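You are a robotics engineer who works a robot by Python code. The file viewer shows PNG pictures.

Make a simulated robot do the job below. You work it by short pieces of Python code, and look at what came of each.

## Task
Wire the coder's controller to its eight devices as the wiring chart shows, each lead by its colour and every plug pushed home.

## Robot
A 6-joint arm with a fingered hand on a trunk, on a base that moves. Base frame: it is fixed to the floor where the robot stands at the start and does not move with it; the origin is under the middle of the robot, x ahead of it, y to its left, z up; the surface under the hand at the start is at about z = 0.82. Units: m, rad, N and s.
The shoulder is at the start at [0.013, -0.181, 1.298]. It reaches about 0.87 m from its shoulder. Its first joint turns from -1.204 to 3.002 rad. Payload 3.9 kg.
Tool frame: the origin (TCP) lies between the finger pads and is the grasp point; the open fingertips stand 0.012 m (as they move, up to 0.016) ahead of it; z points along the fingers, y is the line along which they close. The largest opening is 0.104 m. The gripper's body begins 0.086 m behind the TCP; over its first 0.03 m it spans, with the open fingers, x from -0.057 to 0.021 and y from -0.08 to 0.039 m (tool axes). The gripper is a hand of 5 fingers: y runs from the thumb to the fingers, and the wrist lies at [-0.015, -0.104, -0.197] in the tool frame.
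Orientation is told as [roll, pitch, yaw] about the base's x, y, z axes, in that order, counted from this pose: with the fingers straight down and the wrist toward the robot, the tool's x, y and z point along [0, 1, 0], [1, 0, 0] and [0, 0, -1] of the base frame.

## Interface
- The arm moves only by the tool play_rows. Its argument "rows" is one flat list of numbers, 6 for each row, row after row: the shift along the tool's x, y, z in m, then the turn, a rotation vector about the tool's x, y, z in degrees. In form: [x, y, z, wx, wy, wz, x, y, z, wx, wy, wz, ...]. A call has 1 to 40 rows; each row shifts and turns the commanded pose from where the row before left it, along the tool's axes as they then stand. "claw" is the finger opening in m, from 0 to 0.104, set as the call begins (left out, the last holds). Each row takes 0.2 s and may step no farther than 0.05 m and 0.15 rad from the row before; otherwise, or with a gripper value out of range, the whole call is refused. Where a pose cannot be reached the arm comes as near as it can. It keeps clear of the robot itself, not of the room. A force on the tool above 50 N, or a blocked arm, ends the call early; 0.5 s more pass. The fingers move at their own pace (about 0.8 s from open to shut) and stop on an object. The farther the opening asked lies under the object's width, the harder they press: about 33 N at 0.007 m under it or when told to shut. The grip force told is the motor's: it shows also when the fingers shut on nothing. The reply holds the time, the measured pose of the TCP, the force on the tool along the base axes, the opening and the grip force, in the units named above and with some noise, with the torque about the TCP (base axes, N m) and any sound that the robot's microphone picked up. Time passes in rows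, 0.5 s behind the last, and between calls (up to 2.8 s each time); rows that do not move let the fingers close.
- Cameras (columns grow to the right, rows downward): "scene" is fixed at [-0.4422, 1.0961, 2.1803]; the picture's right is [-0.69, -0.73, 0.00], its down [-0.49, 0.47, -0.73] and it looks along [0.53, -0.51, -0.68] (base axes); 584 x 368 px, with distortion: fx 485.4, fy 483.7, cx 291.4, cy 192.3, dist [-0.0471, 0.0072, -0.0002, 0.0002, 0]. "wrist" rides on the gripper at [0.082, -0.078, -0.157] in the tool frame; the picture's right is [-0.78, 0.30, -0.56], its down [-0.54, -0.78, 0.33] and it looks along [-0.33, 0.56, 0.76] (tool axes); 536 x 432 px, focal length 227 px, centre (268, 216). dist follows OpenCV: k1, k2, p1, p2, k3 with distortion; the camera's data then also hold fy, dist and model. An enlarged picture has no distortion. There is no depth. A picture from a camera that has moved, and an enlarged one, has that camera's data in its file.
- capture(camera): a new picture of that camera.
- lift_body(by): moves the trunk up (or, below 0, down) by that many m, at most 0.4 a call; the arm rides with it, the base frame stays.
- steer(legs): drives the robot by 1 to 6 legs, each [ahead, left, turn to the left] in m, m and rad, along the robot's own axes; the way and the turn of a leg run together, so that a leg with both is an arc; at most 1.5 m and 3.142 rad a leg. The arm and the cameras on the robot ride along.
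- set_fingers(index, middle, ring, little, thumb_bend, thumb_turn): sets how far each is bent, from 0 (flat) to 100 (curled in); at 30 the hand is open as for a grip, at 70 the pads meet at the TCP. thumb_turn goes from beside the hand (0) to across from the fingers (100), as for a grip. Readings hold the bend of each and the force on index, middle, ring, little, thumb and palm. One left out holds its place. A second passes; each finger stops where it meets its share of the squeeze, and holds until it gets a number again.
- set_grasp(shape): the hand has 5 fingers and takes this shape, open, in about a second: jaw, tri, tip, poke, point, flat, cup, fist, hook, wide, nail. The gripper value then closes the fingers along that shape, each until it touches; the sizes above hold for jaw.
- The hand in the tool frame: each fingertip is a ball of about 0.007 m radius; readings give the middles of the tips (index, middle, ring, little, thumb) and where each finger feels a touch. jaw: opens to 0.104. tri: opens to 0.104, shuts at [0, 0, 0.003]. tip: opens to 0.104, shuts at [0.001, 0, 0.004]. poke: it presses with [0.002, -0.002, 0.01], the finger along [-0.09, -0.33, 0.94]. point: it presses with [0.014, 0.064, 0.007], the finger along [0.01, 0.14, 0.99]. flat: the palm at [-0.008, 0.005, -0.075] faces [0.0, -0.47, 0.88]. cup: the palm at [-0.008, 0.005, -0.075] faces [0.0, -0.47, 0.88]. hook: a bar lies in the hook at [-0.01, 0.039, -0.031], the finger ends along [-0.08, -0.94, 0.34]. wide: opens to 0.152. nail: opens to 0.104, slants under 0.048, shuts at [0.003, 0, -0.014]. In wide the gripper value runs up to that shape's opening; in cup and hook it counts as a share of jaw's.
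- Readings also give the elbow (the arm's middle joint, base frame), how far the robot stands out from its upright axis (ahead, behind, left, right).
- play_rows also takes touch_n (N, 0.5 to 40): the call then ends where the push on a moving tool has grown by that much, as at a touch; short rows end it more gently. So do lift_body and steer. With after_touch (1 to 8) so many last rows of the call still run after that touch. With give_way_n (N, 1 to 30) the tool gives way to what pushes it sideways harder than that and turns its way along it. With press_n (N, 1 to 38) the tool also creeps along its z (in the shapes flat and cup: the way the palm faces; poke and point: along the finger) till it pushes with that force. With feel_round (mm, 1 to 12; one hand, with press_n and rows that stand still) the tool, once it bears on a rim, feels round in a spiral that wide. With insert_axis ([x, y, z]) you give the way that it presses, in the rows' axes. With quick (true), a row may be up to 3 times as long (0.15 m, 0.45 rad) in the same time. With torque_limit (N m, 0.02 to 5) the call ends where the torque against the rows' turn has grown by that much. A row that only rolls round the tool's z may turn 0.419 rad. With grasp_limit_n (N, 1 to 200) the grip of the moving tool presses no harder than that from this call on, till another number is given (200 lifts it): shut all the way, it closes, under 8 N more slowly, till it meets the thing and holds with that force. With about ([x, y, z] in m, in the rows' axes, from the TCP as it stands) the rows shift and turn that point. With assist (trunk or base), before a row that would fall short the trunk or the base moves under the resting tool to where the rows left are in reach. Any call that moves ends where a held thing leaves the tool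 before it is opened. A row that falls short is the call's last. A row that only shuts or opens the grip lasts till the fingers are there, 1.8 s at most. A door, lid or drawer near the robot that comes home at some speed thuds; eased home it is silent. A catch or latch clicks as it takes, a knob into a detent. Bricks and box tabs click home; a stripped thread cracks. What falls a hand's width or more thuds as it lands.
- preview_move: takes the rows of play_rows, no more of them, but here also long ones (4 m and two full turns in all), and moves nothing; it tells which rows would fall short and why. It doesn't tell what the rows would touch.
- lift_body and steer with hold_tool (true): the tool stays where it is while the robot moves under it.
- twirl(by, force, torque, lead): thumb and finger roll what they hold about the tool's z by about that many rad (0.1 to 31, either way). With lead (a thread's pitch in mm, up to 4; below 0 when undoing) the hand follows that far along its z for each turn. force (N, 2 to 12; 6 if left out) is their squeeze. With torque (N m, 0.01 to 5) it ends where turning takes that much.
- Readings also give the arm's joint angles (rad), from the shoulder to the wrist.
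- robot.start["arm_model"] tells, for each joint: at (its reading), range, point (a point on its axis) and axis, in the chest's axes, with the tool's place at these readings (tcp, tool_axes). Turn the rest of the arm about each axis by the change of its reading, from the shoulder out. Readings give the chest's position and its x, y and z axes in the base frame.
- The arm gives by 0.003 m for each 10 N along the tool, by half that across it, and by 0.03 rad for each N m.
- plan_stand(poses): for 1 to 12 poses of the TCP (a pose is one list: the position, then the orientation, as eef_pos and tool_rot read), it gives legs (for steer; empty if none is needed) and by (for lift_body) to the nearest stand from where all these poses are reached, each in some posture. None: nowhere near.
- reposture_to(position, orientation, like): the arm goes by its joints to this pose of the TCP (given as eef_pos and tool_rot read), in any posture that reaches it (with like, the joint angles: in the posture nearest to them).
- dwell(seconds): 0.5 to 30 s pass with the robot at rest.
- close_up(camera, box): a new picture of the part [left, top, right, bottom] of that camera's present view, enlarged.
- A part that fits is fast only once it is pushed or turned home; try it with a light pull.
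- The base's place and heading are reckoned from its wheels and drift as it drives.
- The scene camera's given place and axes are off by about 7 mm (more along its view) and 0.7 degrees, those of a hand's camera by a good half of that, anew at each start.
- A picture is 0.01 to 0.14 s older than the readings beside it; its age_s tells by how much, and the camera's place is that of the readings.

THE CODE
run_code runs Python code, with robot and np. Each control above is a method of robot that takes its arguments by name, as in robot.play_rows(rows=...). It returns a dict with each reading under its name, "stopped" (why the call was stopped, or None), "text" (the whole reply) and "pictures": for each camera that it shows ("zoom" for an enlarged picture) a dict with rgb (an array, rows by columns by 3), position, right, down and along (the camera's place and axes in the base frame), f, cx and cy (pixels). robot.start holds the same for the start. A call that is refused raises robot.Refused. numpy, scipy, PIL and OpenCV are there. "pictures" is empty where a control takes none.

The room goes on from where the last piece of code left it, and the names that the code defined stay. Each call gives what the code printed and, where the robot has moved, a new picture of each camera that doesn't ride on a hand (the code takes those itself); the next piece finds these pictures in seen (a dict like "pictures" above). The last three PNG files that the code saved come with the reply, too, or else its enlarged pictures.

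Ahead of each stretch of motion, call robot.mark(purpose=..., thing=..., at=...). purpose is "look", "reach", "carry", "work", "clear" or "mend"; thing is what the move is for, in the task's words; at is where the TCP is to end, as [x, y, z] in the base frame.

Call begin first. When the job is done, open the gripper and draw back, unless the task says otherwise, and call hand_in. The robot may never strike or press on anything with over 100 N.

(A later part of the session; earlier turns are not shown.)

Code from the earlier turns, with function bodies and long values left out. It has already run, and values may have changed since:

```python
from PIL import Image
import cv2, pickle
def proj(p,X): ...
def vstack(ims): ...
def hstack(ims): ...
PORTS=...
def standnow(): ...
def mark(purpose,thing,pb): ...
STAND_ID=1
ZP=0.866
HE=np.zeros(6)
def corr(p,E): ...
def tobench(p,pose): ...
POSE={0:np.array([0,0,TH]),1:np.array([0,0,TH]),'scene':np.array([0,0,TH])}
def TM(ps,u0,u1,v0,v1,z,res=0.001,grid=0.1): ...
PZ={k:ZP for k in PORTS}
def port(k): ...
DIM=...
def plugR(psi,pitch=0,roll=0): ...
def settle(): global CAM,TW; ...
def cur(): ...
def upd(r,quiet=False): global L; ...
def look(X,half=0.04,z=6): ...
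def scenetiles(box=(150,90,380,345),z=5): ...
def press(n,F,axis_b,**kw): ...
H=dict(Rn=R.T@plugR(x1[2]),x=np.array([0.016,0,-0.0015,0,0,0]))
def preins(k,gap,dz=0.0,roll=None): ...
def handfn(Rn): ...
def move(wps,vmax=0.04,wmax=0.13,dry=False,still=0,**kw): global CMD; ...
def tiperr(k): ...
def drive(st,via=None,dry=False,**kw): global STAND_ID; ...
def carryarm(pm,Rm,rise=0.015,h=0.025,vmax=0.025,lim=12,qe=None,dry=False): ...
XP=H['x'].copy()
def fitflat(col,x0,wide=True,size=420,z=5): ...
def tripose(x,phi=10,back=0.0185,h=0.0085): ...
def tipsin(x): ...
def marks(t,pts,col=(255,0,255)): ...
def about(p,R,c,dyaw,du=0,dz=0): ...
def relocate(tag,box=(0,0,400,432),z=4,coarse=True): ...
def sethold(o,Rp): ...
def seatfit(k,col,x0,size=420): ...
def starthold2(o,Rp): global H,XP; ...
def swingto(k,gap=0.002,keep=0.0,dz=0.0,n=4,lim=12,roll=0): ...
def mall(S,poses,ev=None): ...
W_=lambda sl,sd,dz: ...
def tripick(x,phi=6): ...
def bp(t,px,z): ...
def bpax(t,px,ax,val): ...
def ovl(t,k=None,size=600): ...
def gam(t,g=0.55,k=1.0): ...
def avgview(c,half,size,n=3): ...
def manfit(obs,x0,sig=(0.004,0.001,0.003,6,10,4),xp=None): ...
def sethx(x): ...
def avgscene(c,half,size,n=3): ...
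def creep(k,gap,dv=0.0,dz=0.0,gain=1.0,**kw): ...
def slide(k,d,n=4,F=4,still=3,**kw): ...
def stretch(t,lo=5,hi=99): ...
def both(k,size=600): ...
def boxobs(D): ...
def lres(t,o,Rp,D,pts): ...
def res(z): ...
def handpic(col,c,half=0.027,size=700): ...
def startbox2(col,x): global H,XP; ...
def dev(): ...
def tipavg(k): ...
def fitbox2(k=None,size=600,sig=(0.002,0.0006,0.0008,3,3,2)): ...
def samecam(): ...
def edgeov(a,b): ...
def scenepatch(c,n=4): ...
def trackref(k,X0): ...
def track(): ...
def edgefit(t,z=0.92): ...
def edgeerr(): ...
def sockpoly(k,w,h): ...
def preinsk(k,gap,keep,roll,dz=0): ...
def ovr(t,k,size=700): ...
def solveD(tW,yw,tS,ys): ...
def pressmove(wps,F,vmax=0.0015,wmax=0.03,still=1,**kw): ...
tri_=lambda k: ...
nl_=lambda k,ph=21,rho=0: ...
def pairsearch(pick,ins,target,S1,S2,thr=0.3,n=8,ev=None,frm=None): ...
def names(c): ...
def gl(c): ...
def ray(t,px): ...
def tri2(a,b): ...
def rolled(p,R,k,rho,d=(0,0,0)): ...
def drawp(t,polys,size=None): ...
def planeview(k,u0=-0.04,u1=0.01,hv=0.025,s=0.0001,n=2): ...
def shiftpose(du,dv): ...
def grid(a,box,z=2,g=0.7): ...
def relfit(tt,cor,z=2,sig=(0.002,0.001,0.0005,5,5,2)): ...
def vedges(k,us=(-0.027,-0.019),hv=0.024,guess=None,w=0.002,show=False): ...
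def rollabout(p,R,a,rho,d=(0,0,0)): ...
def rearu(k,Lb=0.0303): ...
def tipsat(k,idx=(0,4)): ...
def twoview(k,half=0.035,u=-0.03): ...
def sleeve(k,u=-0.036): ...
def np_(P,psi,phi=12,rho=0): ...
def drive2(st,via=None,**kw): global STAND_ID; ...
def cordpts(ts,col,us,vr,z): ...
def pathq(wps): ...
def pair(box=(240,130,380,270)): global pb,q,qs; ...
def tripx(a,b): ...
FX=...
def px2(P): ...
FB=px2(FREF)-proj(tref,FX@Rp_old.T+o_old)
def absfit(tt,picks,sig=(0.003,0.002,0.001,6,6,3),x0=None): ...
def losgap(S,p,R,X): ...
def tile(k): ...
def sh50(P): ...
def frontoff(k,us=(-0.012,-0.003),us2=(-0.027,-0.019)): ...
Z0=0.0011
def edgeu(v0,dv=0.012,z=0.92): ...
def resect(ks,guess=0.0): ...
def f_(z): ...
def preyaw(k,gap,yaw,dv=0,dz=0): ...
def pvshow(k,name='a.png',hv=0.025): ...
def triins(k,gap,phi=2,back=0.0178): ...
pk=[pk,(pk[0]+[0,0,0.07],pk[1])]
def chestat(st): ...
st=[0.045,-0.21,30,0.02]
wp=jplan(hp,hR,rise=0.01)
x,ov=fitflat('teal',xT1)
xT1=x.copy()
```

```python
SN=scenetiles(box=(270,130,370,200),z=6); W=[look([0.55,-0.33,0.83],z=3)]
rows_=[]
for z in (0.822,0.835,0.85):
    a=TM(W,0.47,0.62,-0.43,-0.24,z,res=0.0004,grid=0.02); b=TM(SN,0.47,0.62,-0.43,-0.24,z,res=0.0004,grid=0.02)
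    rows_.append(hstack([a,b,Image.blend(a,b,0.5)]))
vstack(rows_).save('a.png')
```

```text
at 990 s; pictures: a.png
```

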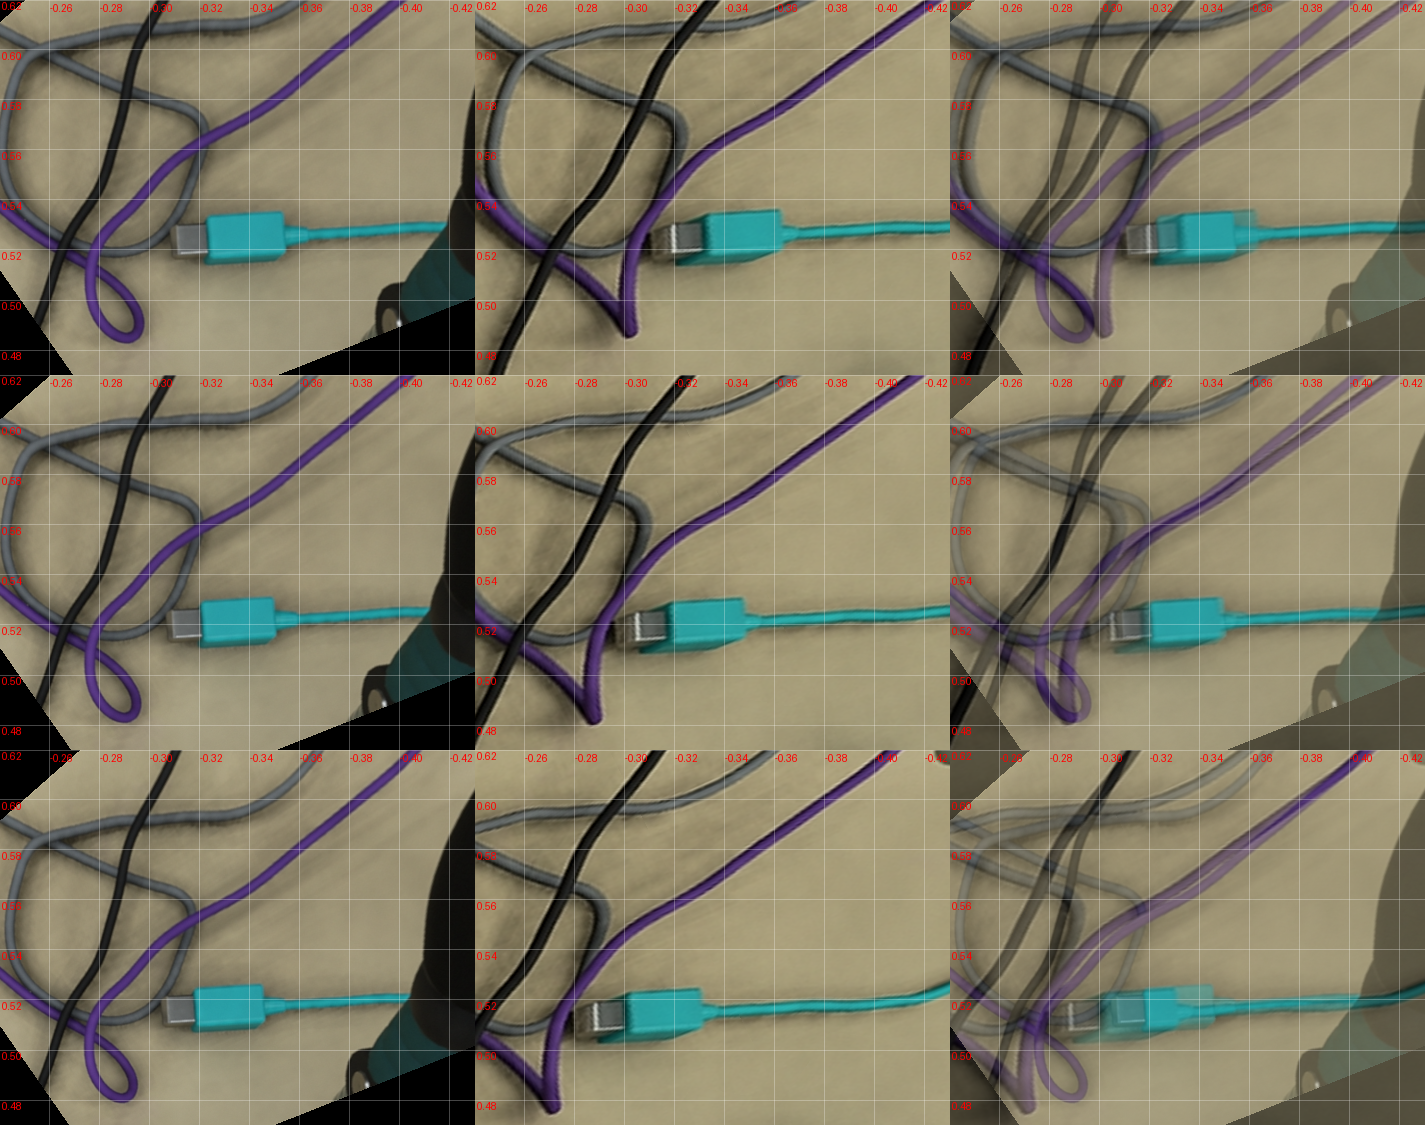

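```python
pp,Rp_=tripose(xT1,2,0.0178)
move([(pp+[0,0,0.06],Rp_,0.012),(pp+[0,0,0.022],Rp_,0.015)],claw=0.027)
x,ov=fitflat('teal',xT1,wide=False,size=600); ov.save('a.png'); tipsin(x)
```

```text
t 994.3 stop None tcp [ 523.2 -337.9  855.1] rd-cam [-0.3 -2.8  0.3] F [0.7 0.5 0.5] w 0.027 g 0.1 ff 0.1 0.0
    miss mm [0.  0.6 0.5] deg [ 0.1  -0.16 -0.02] margin 0.26
flat fit [ 523.3 -320.5   92.9] n 98 good 81 rms 0.14 6
   tips [array([ -8.6, -19. ,  30.8]), array([-26.8, -18.9,  30.8]), array([-17.3,  20.6,  31.6])] [0.1, 0.1, 0.1, 0.0, 0.0, 0.0]
at 994 s; pictures: scene, a.png
```

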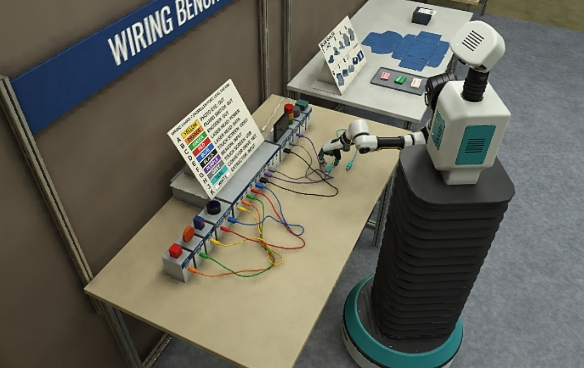

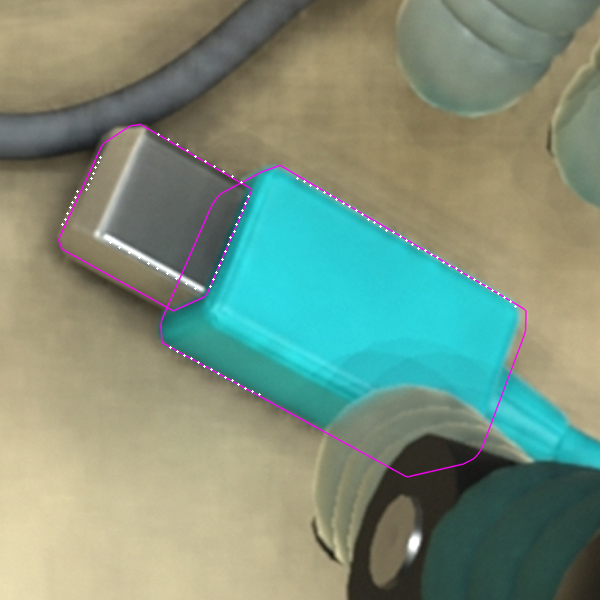

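```python
print(DIM['teal'],DIM['blue'])
xT1=x.copy(); pp,Rp_=tripose(xT1,2,0.0170); p,R=cur()
A=plugR(xT1[2]); pp=pp-A[:,1]*0.0006
move([(pp+[0,0,0.001],Rp_)],vmax=0.008,touch_n=4); tipsin(xT1)
r=press(3,3,[0,0,-1]); tipsin(xT1)
x,ov=fitflat('teal',xT1,wide=False,size=600); ov.save('a.png'); tipsin(x)
```

```text
{'kind': 'box', 'w': 0.0168, 'h': 0.0139, 'Lb': 0.0303, 'tw': 0.0116, 'th': 0.0081, 'Lt': 0.0128} {'kind': 'box', 'w': 0.0168, 'h': 0.0139, 'Lb': 0.0303, 'tw': 0.0116, 'th': 0.0081, 'Lt': 0.0128}
t 995.7 stop None tcp [ 524.2 -338.8  833.3] rd-cam [ 0.7  1.4 -0.7] F [-0.1 -0.2 -0.9] w 0.0275 g 0.1 ff 0.1 0.0
    miss mm [-0.4 -1.7 -0.4] deg [-0.21  0.35  0.04] margin 0.48
   tips [array([ -9.5, -19.9,   8.7]), array([-27.6, -21.8,   9.3]), array([-18.3,  20.8,   9.4])] [0.1, 0.0, 0.1, 0.0, 0.0, 0.0]
t 996.5 stop None tcp [ 524.3 -338.1  831.6] rd-cam [ 1.  -0.3  0.9] F [1.1 0.5 5.2] w 0.0276 g 0.2 ff 0.2 1.2
    ['mean force: [0.27, -0.69, 1.89]', 'touch: [-, [-0.0133, 0.0178, 0.0101], -, -, [0.0031, -0.0242, 0.0116]]']
   tips [array([ -8.8, -20.1,   7. ]), array([-26.8, -20.9,   7.5]), array([-17.5,  20.6,   7.6])] [0.2, 2.3, 0.0, 0.0, 1.2, 0.0]
flat fit [ 522.1 -321.7   93. ] n 105 good 89 rms 0.15 7
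   tips [array([ -7.7, -21.3,   7. ]), array([-25.7, -22.1,   7.5]), array([-16.3,  19.4,   7.6])] [0.2, 2.3, 0.0, 0.0, 1.2, 0.0]
at 997 s; pictures: scene, a.png
```

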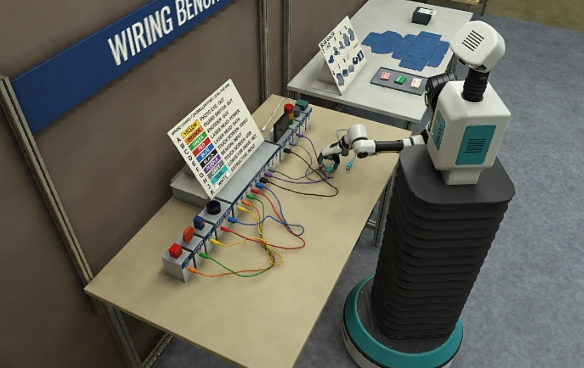

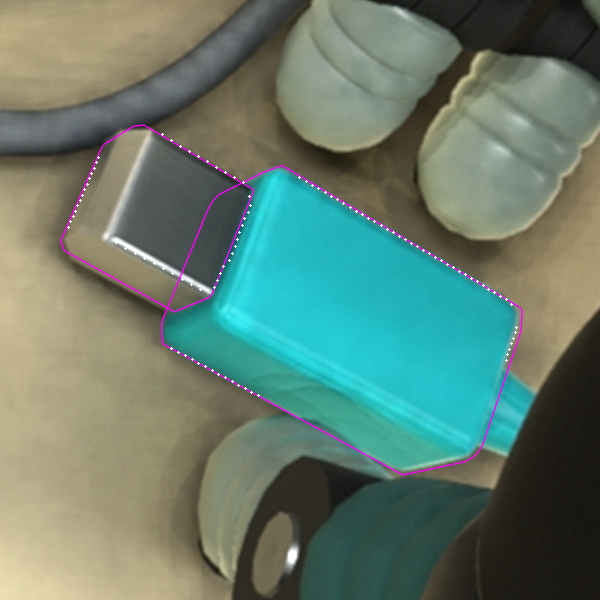

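```python
xT1=x.copy()
r=press(5,2,[0,0,-1],claw=0.0,grasp_limit_n=20); tipsin(xT1)
x,ov=fitflat('teal',xT1,wide=False,size=600); tipsin(x)
ov2=startbox2('teal',x); hstack([ov,ov2]).save('a.png')
```

```text
t 998.0 stop None tcp [ 525.1 -338.2  831.7] rd-cam [-0.4 -0.2  1. ] F [ 0.4 -0.1  0.3] w 0.0124 g 20.5 ff 10.4 18.0
    ['mean force: [0.42, 0.35, 2.1]', 'touch: [[0.0084, 0.0078, 0.0044], [-0.0092, 0.008, 0.0034], -, -, [0.0009, -0.0094, 0.0019]]']
   tips [array([ -7.9, -14.1,   6.9]), array([-25.6, -13.9,   7.4]), array([-16.8,  11.5,   9.3])] [10.4, 8.1, 0.0, 0.0, 18.0, 0.0]
flat fit [ 524.  -322.4   93.4] n 62 good 39 rms 0.21 6
   tips [array([ -7.1, -12.1,   6.9]), array([-24.9, -11.8,   7.4]), array([-15.9,  13.5,   9.3])] [10.4, 8.1, 0.0, 0.0, 18.0, 0.0]
{'tipfar': (-0.04, 9), 'tipnear': (-0.76, 10), 'tipfront': (-0.01, 14), 'front': (-0.56, 11), 'rear': (-0.58, 7), 'near': (0.04, 10)}
in hand mm [15.9 -0.8 -1.3]
at 998 s; pictures: scene, a.png
```

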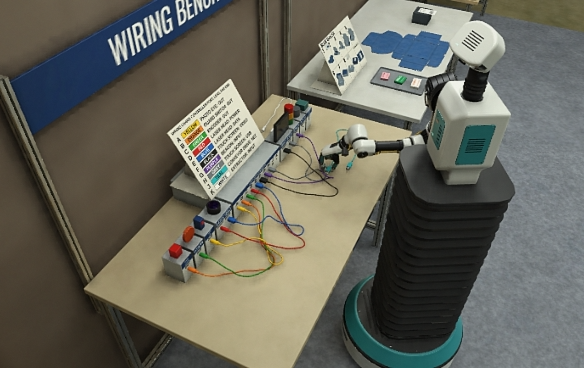

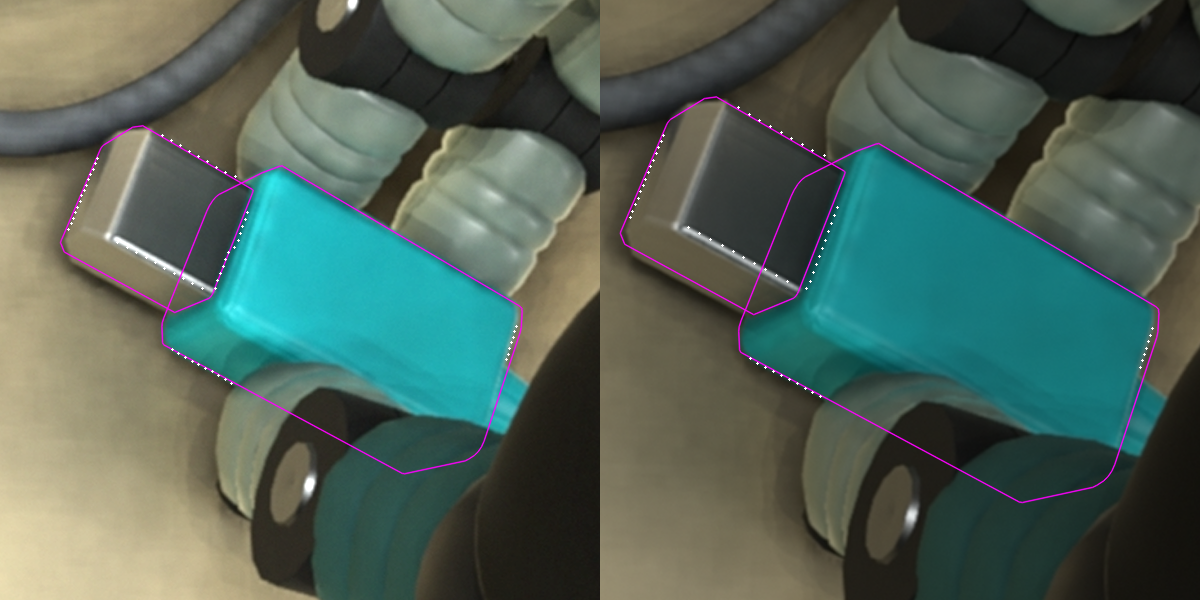

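```python
pm,Rm=preins('conv',0.035,dz=0.001); print(pm)
mark('carry','teal plug to conveyor NET',pm)
carryarm(pm,Rm,rise=0.015,h=0.03,lim=20)
tt=samecam(); hstack([Image.fromarray(edgeov(H['ref']['rgb'],tt['rgb'])),Image.fromarray(CAM['rgb']).resize((868,700))]).save('a.png')
```

```text
[ 0.671 -0.597  0.876]
jplan qe [ 0.35  0.66  1.06 -0.01 -1.61  1.8 ] min sv 0.070 flips 0 elbow 1.01 col 0.13 max tilt 2
[[0.525, -0.338, 0.862], [0.549, -0.381, 0.874], [0.575, -0.424, 0.881], [0.599, -0.468, 0.883], [0.622, -0.511, 0.883], [0.648, -0.553, 0.882], [0.671, -0.597, 0.876]]
t 1002.9 stop None tcp [ 670.2 -594.4  876.9] rd-cam [ 3.2 -2.8  0.6] F [-0.3  0.3 -0.6] w 0.0116 g 20.1 ff 9.4 18.0
    ['touch: [[0.0086, 0.0075, 0.005], [-0.0094, 0.0084, 0.0032], -, -, [-0.0018, -0.0089, 0.0028]]']
    miss mm [-1.1  2.2  1.2] deg [-0.04 -0.55  0.07] margin 0.34
at 1003 s; pictures: scene, a.png
```

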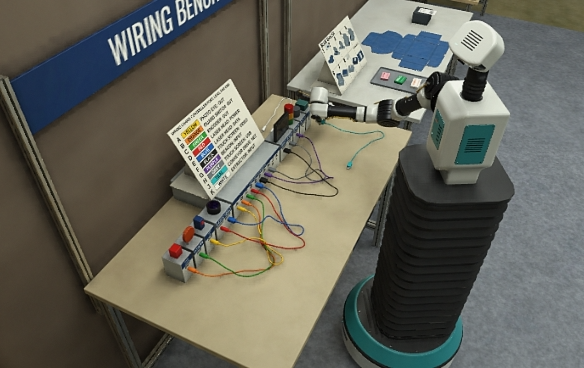

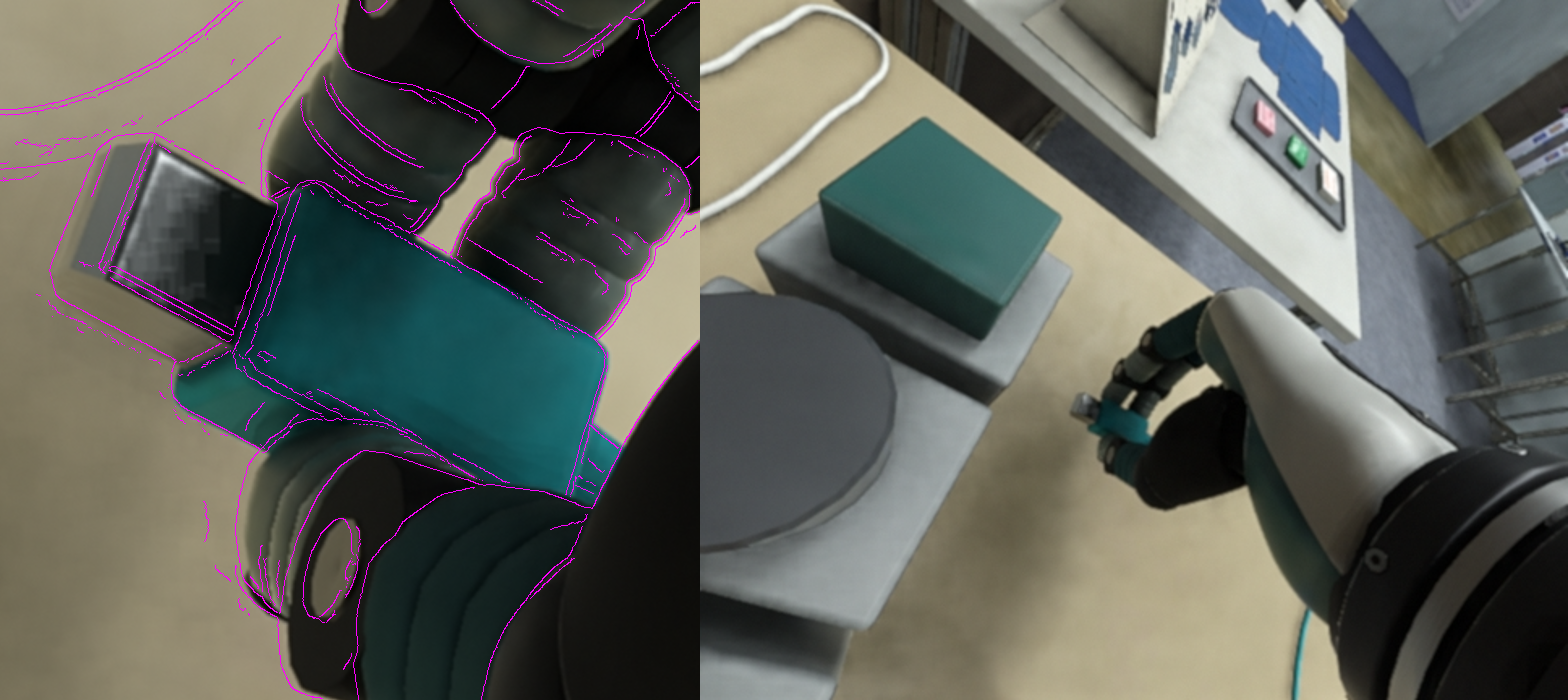

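```python
print(FX*1000,FB)
fn,mid=handfn(H['Rn']); o,Rq=fn(XP); print(((proj(tt,FX@Rq.T+o)+FB-[0,100])*2).round(0))
grid(tt['rgb'],(0,100,700,550),g=0.55).save('a.png'); grid(H['ref']['rgb'],(0,100,700,550),g=0.55).save('b.png')
Image.fromarray(stretch(avgscene(port('conv')+[-0.03,0,0],0.07,900,n=3),1,99.5)['rgb']).save('c.png')
```

```text
[[ 10.8   -5.8    4.05]
 [ 10.8    5.8    4.05]
 [  0.    -5.8    4.05]
 [  0.     5.8    4.05]
 [  0.     5.8   -4.05]
 [ -0.8   -7.6    6.2 ]
 [ -0.6    7.8   -6.3 ]
 [-29.7   -7.8    6.3 ]
 [ 12.8    5.    -3.2 ]
 [-30.     4.     6.3 ]] [[-7.379 -1.032]
 [-3.57  -3.018]
 [-5.046 -1.443]
 [ 3.821 -1.079]
 [-3.908  1.801]
 [-1.51  -3.311]
 [ 3.593 -1.183]
 [-8.246 -2.354]
 [ 2.709 -1.046]
 [-2.546 -4.701]]
[[ 308.   69.]
 [ 202.  336.]
 [ 553.  208.]
 [ 465.  478.]
 [ 355.  523.]
 [ 621.  161.]
 [ 340.  580.]
 [1210.  510.]
 [  97.  337.]
 [1139.  775.]]
at 1003 s; pictures: a.png, b.png, c.png
```

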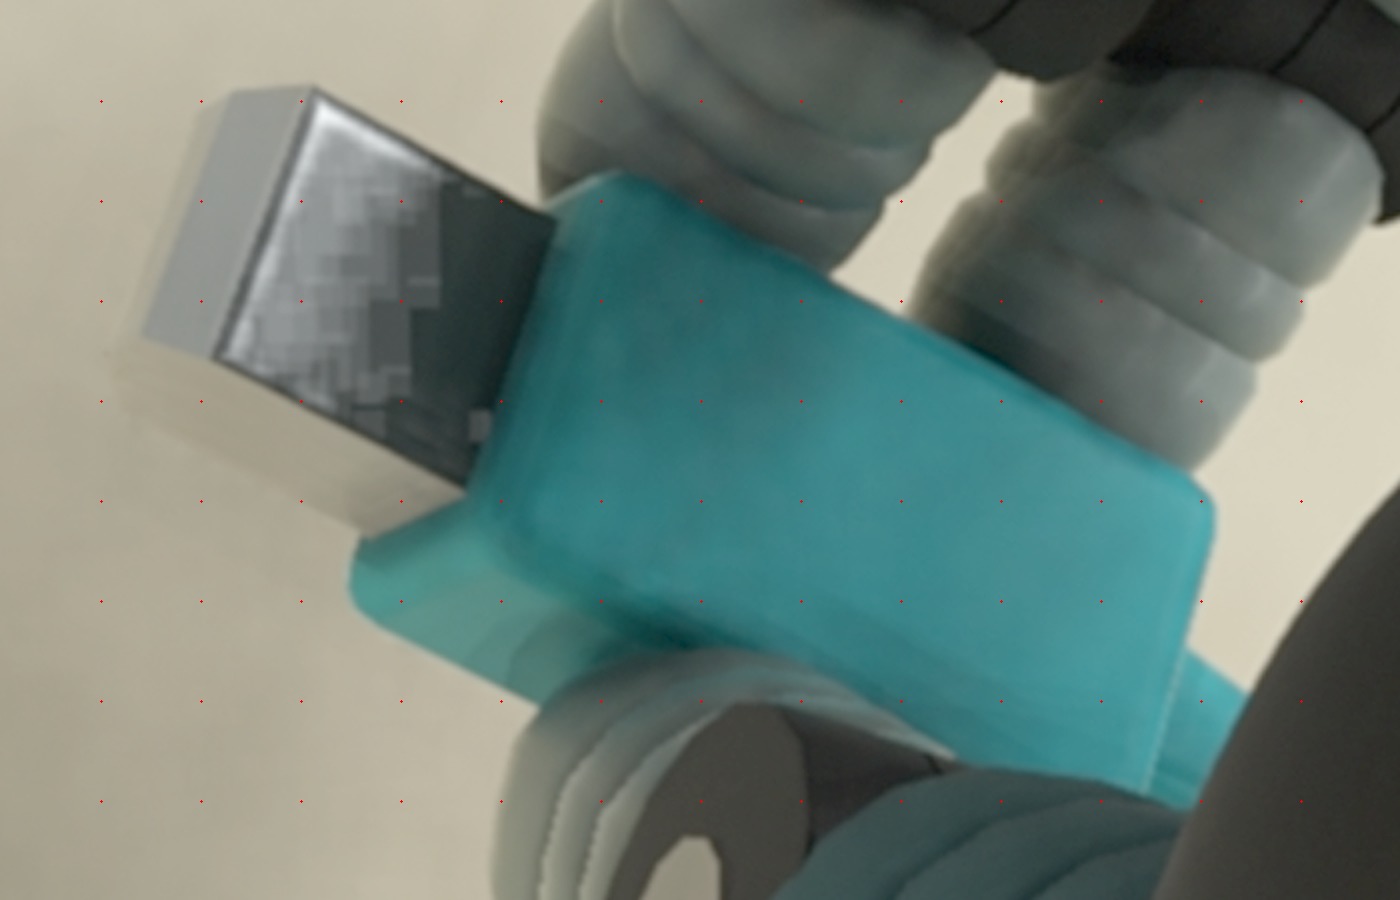

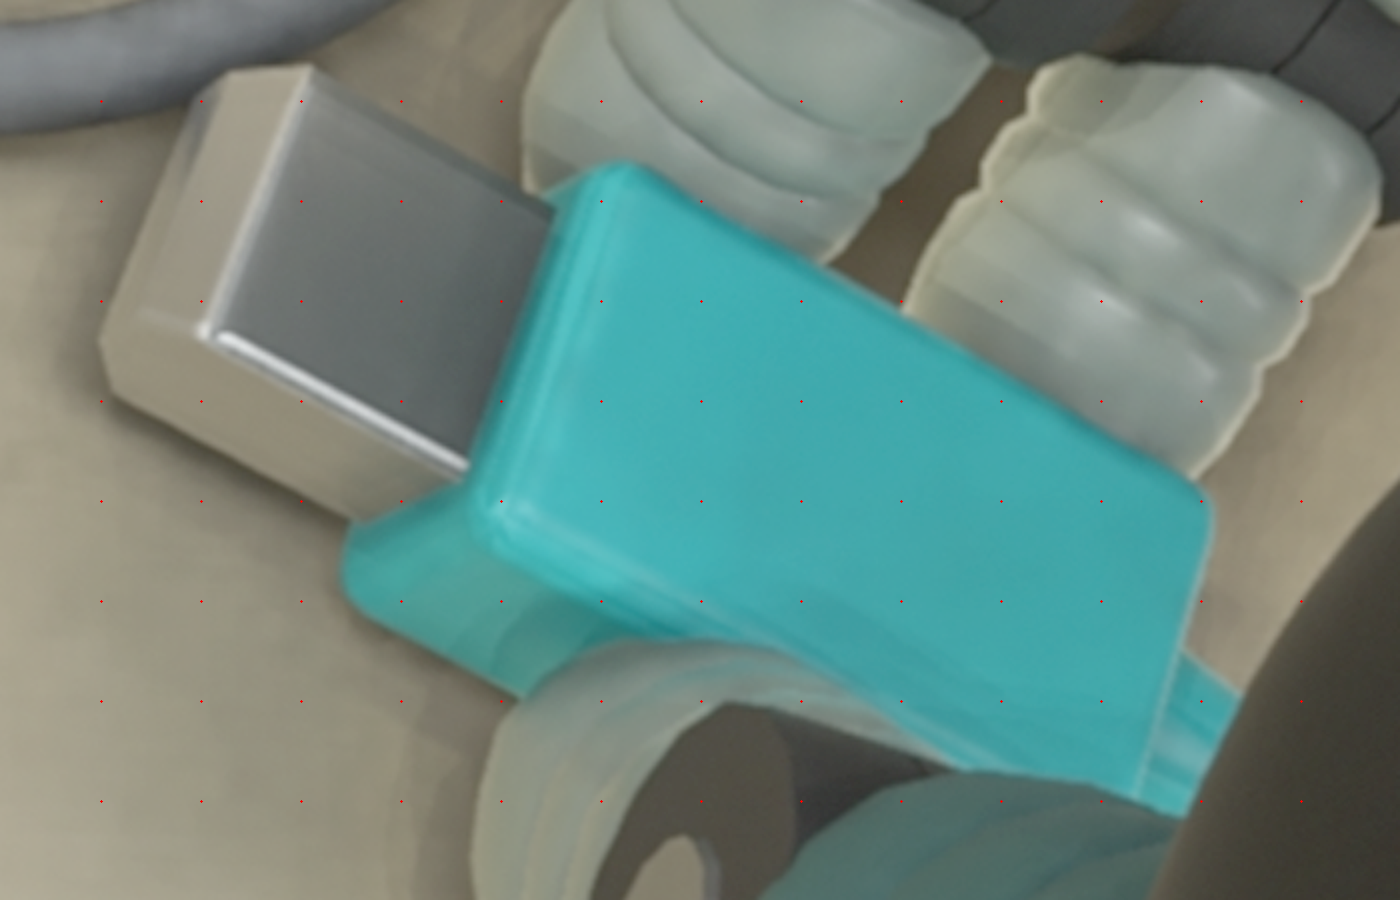

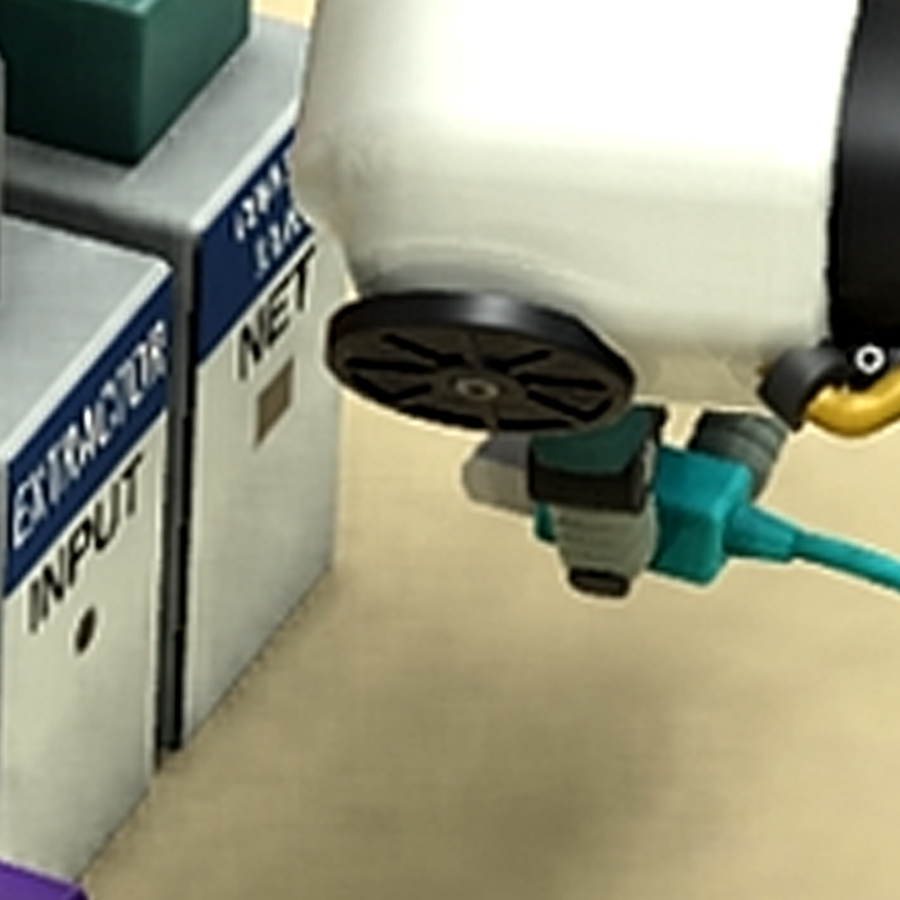

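```python
picks=[(313,85),(215,358),(557,217),(466,490),(365,540),(622,171),(349,590),(1214,505),(113,365),(1150,775)]
xx=absfit(tt,picks); sethx(xx); tiperr('conv')
ts=stretch(avgscene(port('conv')+[-0.025,0,0],0.045,900,n=4),1,99.5)
ovl(ts,'conv',900).save('a.png')
W=[look([0.76,-0.59,0.92],z=2.5)]
TM(W,0.70,0.83,-0.66,-0.48,0.92,res=0.0002,grid=0.01).save('b.png')
print(tobench(corr(CAM,HE),POSE[STAND_ID])['position'])
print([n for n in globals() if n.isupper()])
```

```text
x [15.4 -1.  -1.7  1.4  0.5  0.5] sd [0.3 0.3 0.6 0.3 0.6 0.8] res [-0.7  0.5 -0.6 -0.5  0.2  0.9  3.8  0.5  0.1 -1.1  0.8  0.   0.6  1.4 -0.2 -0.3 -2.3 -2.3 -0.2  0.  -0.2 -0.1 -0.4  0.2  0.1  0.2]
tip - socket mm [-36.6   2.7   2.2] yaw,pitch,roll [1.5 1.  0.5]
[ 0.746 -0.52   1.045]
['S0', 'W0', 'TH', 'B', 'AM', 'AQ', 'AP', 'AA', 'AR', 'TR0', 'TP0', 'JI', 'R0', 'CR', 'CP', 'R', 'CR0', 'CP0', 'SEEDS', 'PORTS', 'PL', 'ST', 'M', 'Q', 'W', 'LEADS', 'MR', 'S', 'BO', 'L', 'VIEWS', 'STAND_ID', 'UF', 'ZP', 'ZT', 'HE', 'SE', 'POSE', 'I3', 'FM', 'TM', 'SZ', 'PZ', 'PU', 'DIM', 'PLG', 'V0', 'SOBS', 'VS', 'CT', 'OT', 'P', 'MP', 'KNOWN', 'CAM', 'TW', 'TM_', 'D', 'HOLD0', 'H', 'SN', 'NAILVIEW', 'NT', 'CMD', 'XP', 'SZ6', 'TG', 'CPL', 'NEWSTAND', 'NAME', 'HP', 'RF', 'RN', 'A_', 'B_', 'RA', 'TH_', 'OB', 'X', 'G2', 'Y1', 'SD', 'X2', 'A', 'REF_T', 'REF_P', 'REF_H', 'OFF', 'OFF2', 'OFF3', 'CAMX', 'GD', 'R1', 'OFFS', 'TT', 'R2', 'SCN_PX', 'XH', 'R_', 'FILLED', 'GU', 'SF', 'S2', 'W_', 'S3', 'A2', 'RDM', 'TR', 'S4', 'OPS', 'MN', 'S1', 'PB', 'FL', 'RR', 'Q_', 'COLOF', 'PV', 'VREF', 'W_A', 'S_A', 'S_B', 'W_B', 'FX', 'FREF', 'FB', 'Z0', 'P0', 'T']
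at 1003 s; pictures: a.png, b.png
```

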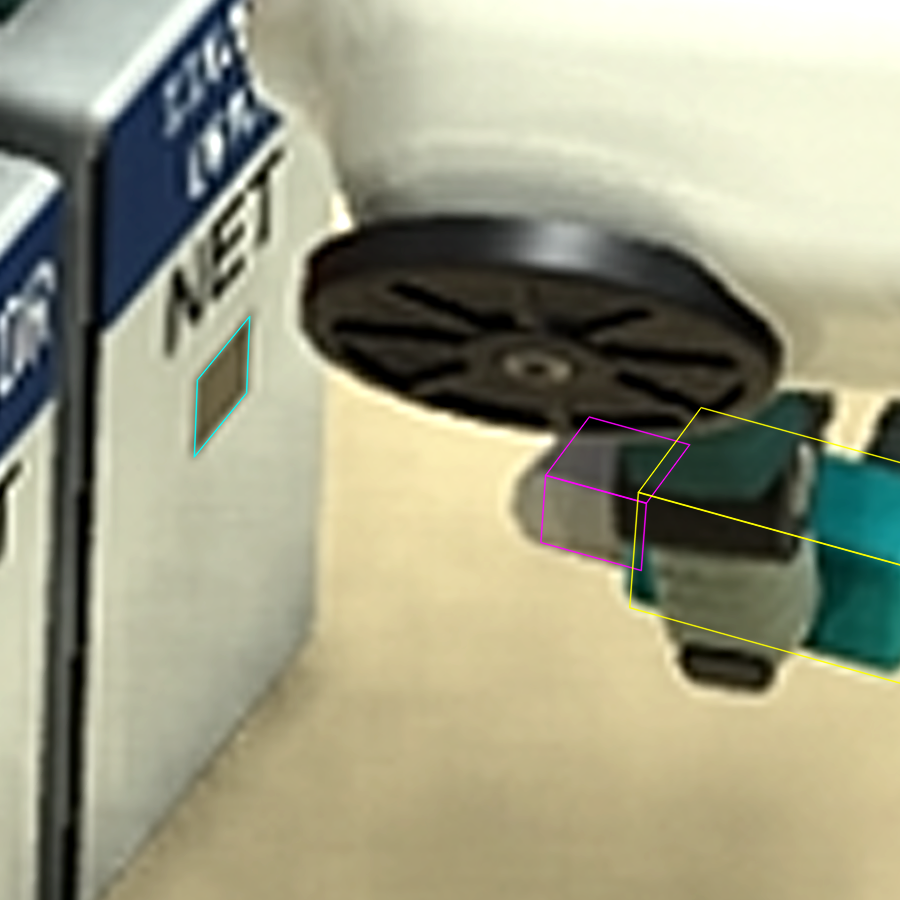

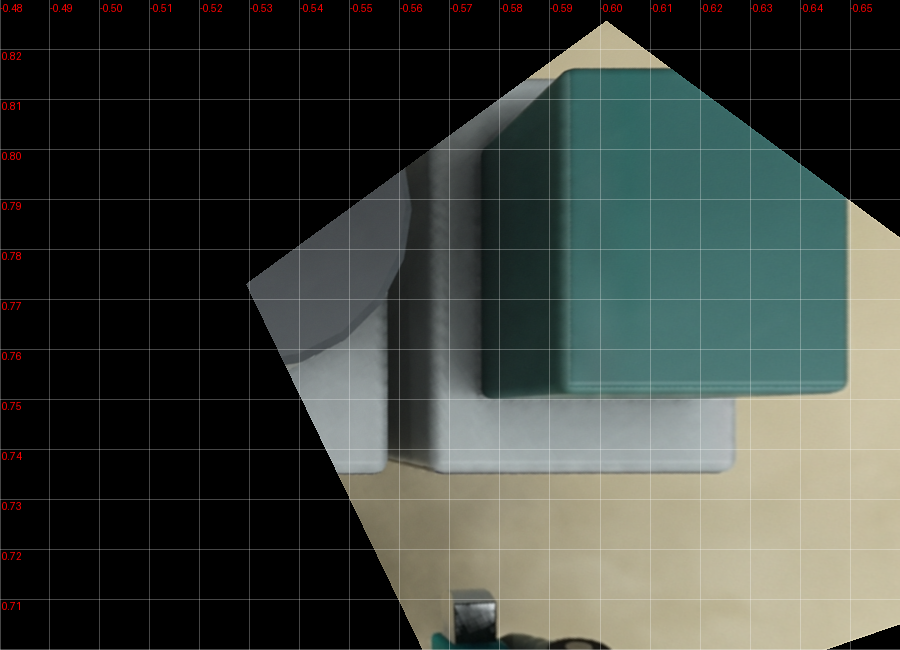

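```python
pm,Rm=preins('conv',0.004,dz=0.0005)
mark('work','teal plug into conveyor NET',pm+[0.012,0,0])
move([(pm-[0.012,0,0],Rm,0.01),(pm,Rm,0.005)],touch_n=4)
tiperr('conv')
tt=samecam(); 
ts=stretch(avgscene(port('conv')+[-0.015,0,0],0.035,700,n=4),1,99.5)
W=[look([0.76,-0.59,0.92],z=2.5)]
hstack([ovl(ts,'conv',700),Image.fromarray(edgeov(H['ref']['rgb'],gam(tt,0.6)['rgb']))]).save('a.png')
TM(W,0.70,0.80,-0.66,-0.52,0.92,res=0.00015,grid=0.01).save('b.png')
print(tobench(corr(CAM,HE),POSE[STAND_ID])['position'])
```

```text
t 1005.5 stop None tcp [ 703.  -595.7  877. ] rd-cam [ 1.3 -0.8 -1.5] F [1.  0.1 0.1] w 0.0109 g 20.3 ff 9.0 18.2
    ['touch: [[0.0093, 0.0073, 0.0045], [-0.0089, 0.0072, 0.0032], -, -, [-0.0007, -0.0097, 0.0022]]']
    miss mm [0.1 0.6 1.4] deg [0.04 0.05 0.12] margin 0.39
tip - socket mm [-3.9  0.6  1.9] yaw,pitch,roll [ 0.1 -0.   0. ]
[ 0.784 -0.522  1.044]
at 1006 s; pictures: scene, a.png, b.png
```

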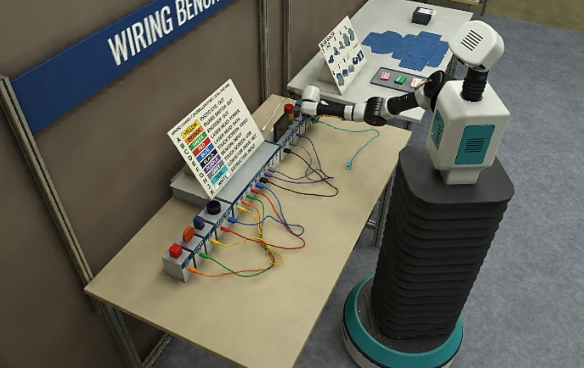

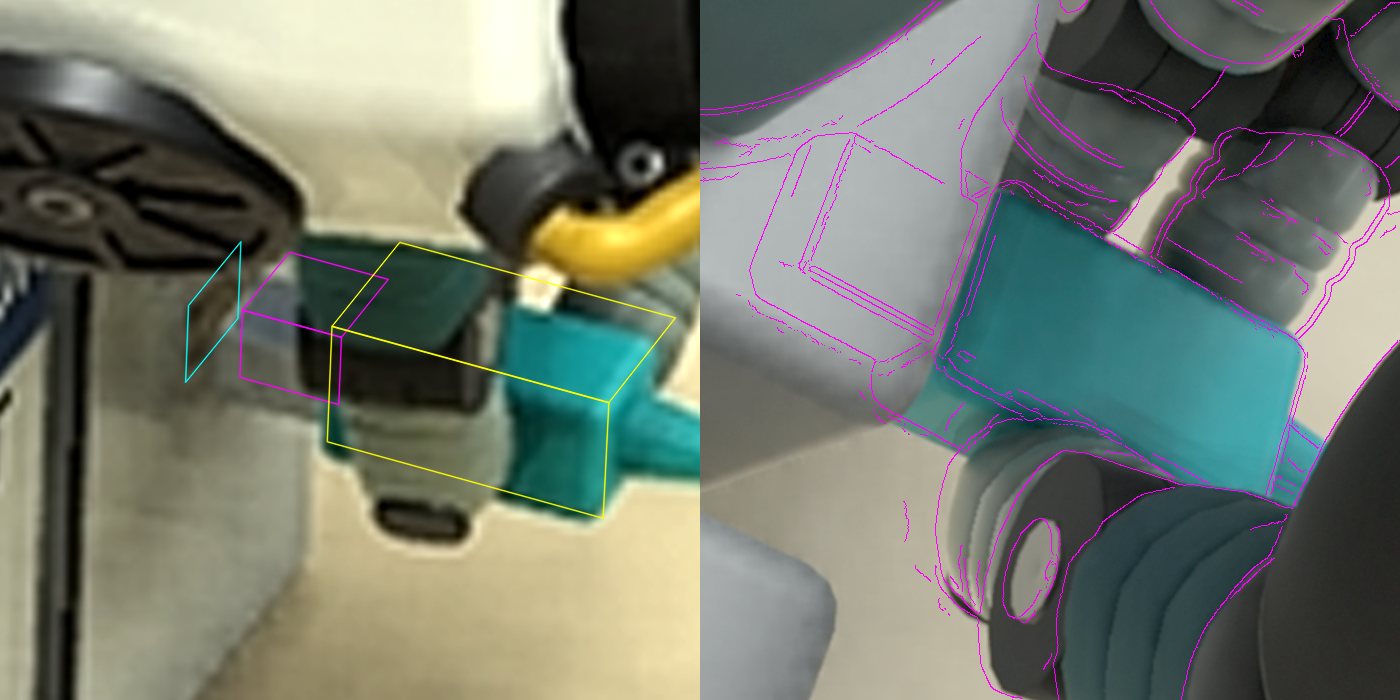

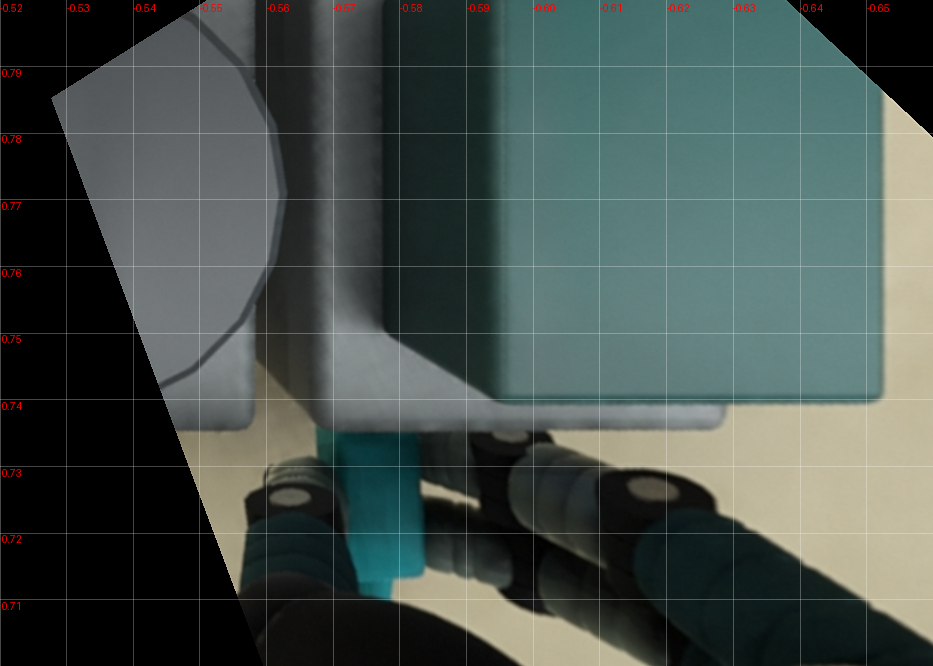

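```python
p,R=cur(); P0=p.copy()
r=move([(p+[0.002,-0.0014,-0.0005],R),(p+[0.009,-0.0014,-0.0005],R)],vmax=0.002,touch_n=4)
tiperr('conv'); print((cur()[0]-P0)*1000)
tt=samecam(); 
ts=stretch(avgscene(port('conv')+[-0.015,0,0],0.035,700,n=4),1,99.5)
hstack([ovl(ts,'conv',700),Image.fromarray(edgeov(H['ref']['rgb'],gam(tt,0.6)['rgb']))]).save('a.png')
```

```text
t 1007.2 stop stopped in row 6: the force on the tool changed by as much as was asked; the commanded pose now lies on the row's line, as far along as the tool got tcp [ 706.4 -597.4  873.4] rd-cam [ 0.6 -2.   0.9] F [-2.5  0.1 -0.4] w 0.0106 g 19.9 ff 9.1 18.5
    ['touch: [[0.008, 0.0069, 0.0037], [-0.0083, 0.0079, 0.0034], -, -, [-0.0002, -0.0103, 0.003]]', "stopped in row 6: the force on the tool changed by as much as was asked; the commanded pose now lies on the row's line, as far along as the tool got"]
    miss mm [-5.6 -0.2 -3.1] deg [ 0.09  0.23 -0.12] margin 0.49
tip - socket mm [-0.5 -1.  -1.9] yaw,pitch,roll [-0.  -0.3  0.1]
[ 3.353 -1.633 -3.595]
at 1007 s; pictures: scene, a.png
```

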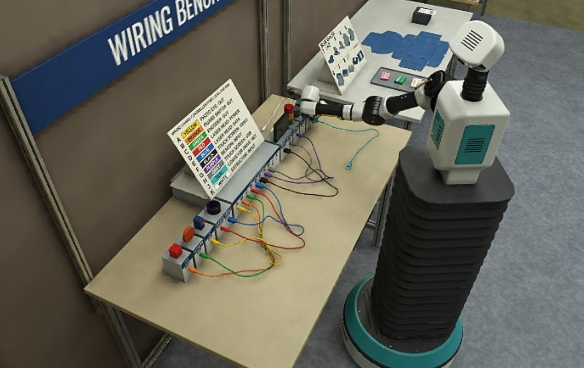

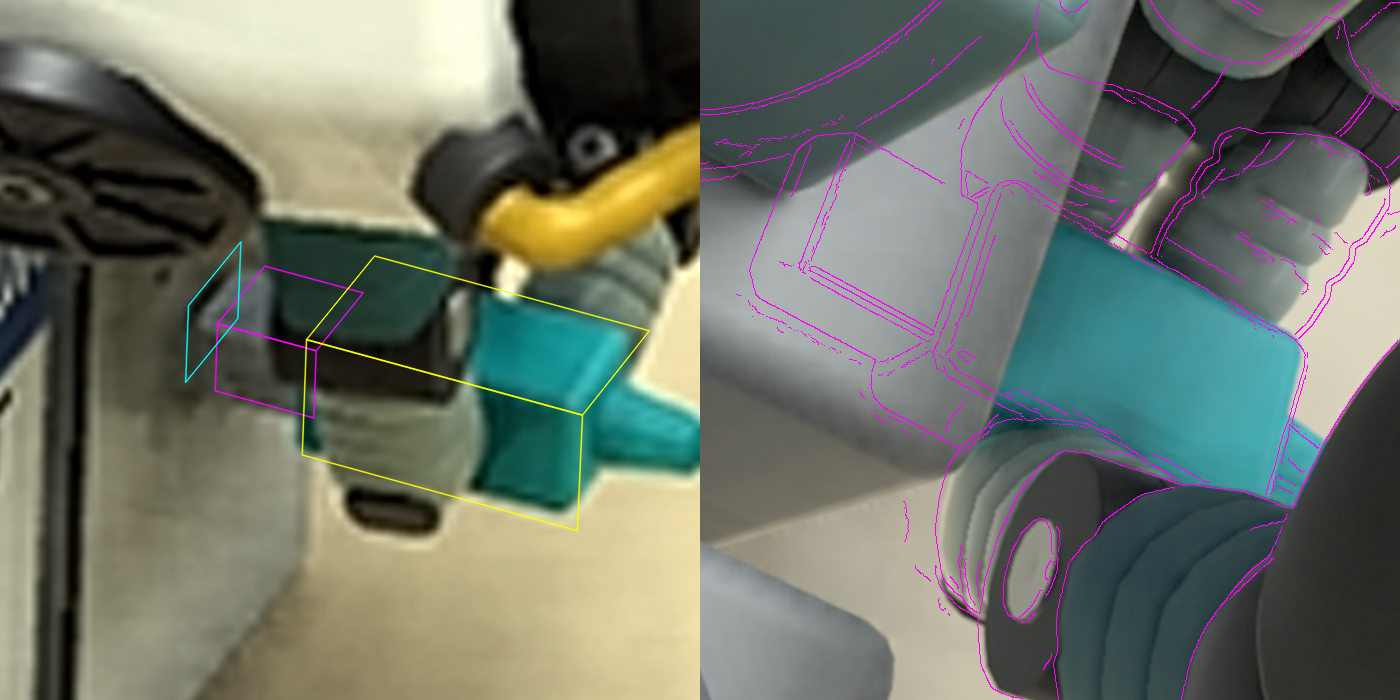

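```python
settle(); W=[look([0.76,-0.59,0.92],z=2.5),look([0.76,-0.52,0.93],z=2.5),look([0.71,-0.59,0.87],z=2.5)]
hstack([TM(W,0.70,0.82,-0.66,-0.48,0.92,res=0.0002,grid=0.01),Image.fromarray(CAM['rgb']).resize((744,600))]).save('a.png')
print(tobench(corr(CAM,HE),POSE[STAND_ID])['position'],cur()[0]); tiperr('conv'); print(PORTS, PZ if 'PZ' in globals() else None, ZP, Z0)
im=planeview('conv',u0=-0.05,u1=0.008,hv=0.025); im=np.clip(im*1.6,0,255).astype(np.uint8); cv2.line(im,(0,250),(579,250),(255,0,255),1); Image.fromarray(im).save('b.png')
```

```text
[ 0.788 -0.524  1.04 ] [ 0.706 -0.597  0.873]
tip - socket mm [-0.5 -1.  -1.9] yaw,pitch,roll [-0.  -0.3  0.1]
{'guard': np.float64(0.4061068519186592), 'enc': np.float64(0.3359021257982619), 'photo': np.float64(0.265685693351042), 'power': np.float64(0.19657569061788957), 'data': np.float64(0.14449526483086864), 'A': np.float64(0.077), 'B': np.float64(0.03990360068048714), 'C': np.float64(0.0028072013609742874), 'D': np.float64(-0.03428919795853856), 'E': np.float64(-0.07138559727805142), 'F': np.float64(-0.10848199659756429), 'G': np.float64(-0.1455783959170771), 'H': np.float64(-0.18267479523658997), 'J': np.float64(-0.21977119455610283), 'K': np.float64(-0.2568675938756157), 'video': np.float64(-0.32764117387669556), 'usb': np.float64(-0.38383569588741007), 'beacon': np.float64(-0.45600272304478123), 'extr': np.float64(-0.5262371521757901), 'conv': np.float64(-0.5963888193520118)} {'guard': np.float64(0.8705433428185388), 'enc': np.float64(0.8705433428185388), 'photo': np.float64(0.8705433428185388), 'power': np.float64(0.8705433428185388), 'data': np.float64(0.8705433428185388), 'A': np.float64(0.8705433428185388), 'B': np.float64(0.8705433428185388), 'C': np.float64(0.8705433428185388), 'D': np.float64(0.8705433428185388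), 'E': np.float64(0.8705433428185388), 'F': np.float64(0.8705433428185388), 'G': np.float64(0.8705433428185388), 'H': np.float64(0.8705433428185388), 'J': np.float64(0.8705433428185388), 'K': np.float64(0.8705433428185388), 'video': np.float64(0.8705433428185388), 'usb': np.float64(0.8705433428185388), 'beacon': np.float64(0.8705433428185388), 'extr': np.float64(0.8705433428185388), 'conv': np.float64(0.8705433428185388)} 0.8705433428185388 0.0011
at 1007 s; pictures: a.png, b.png
```

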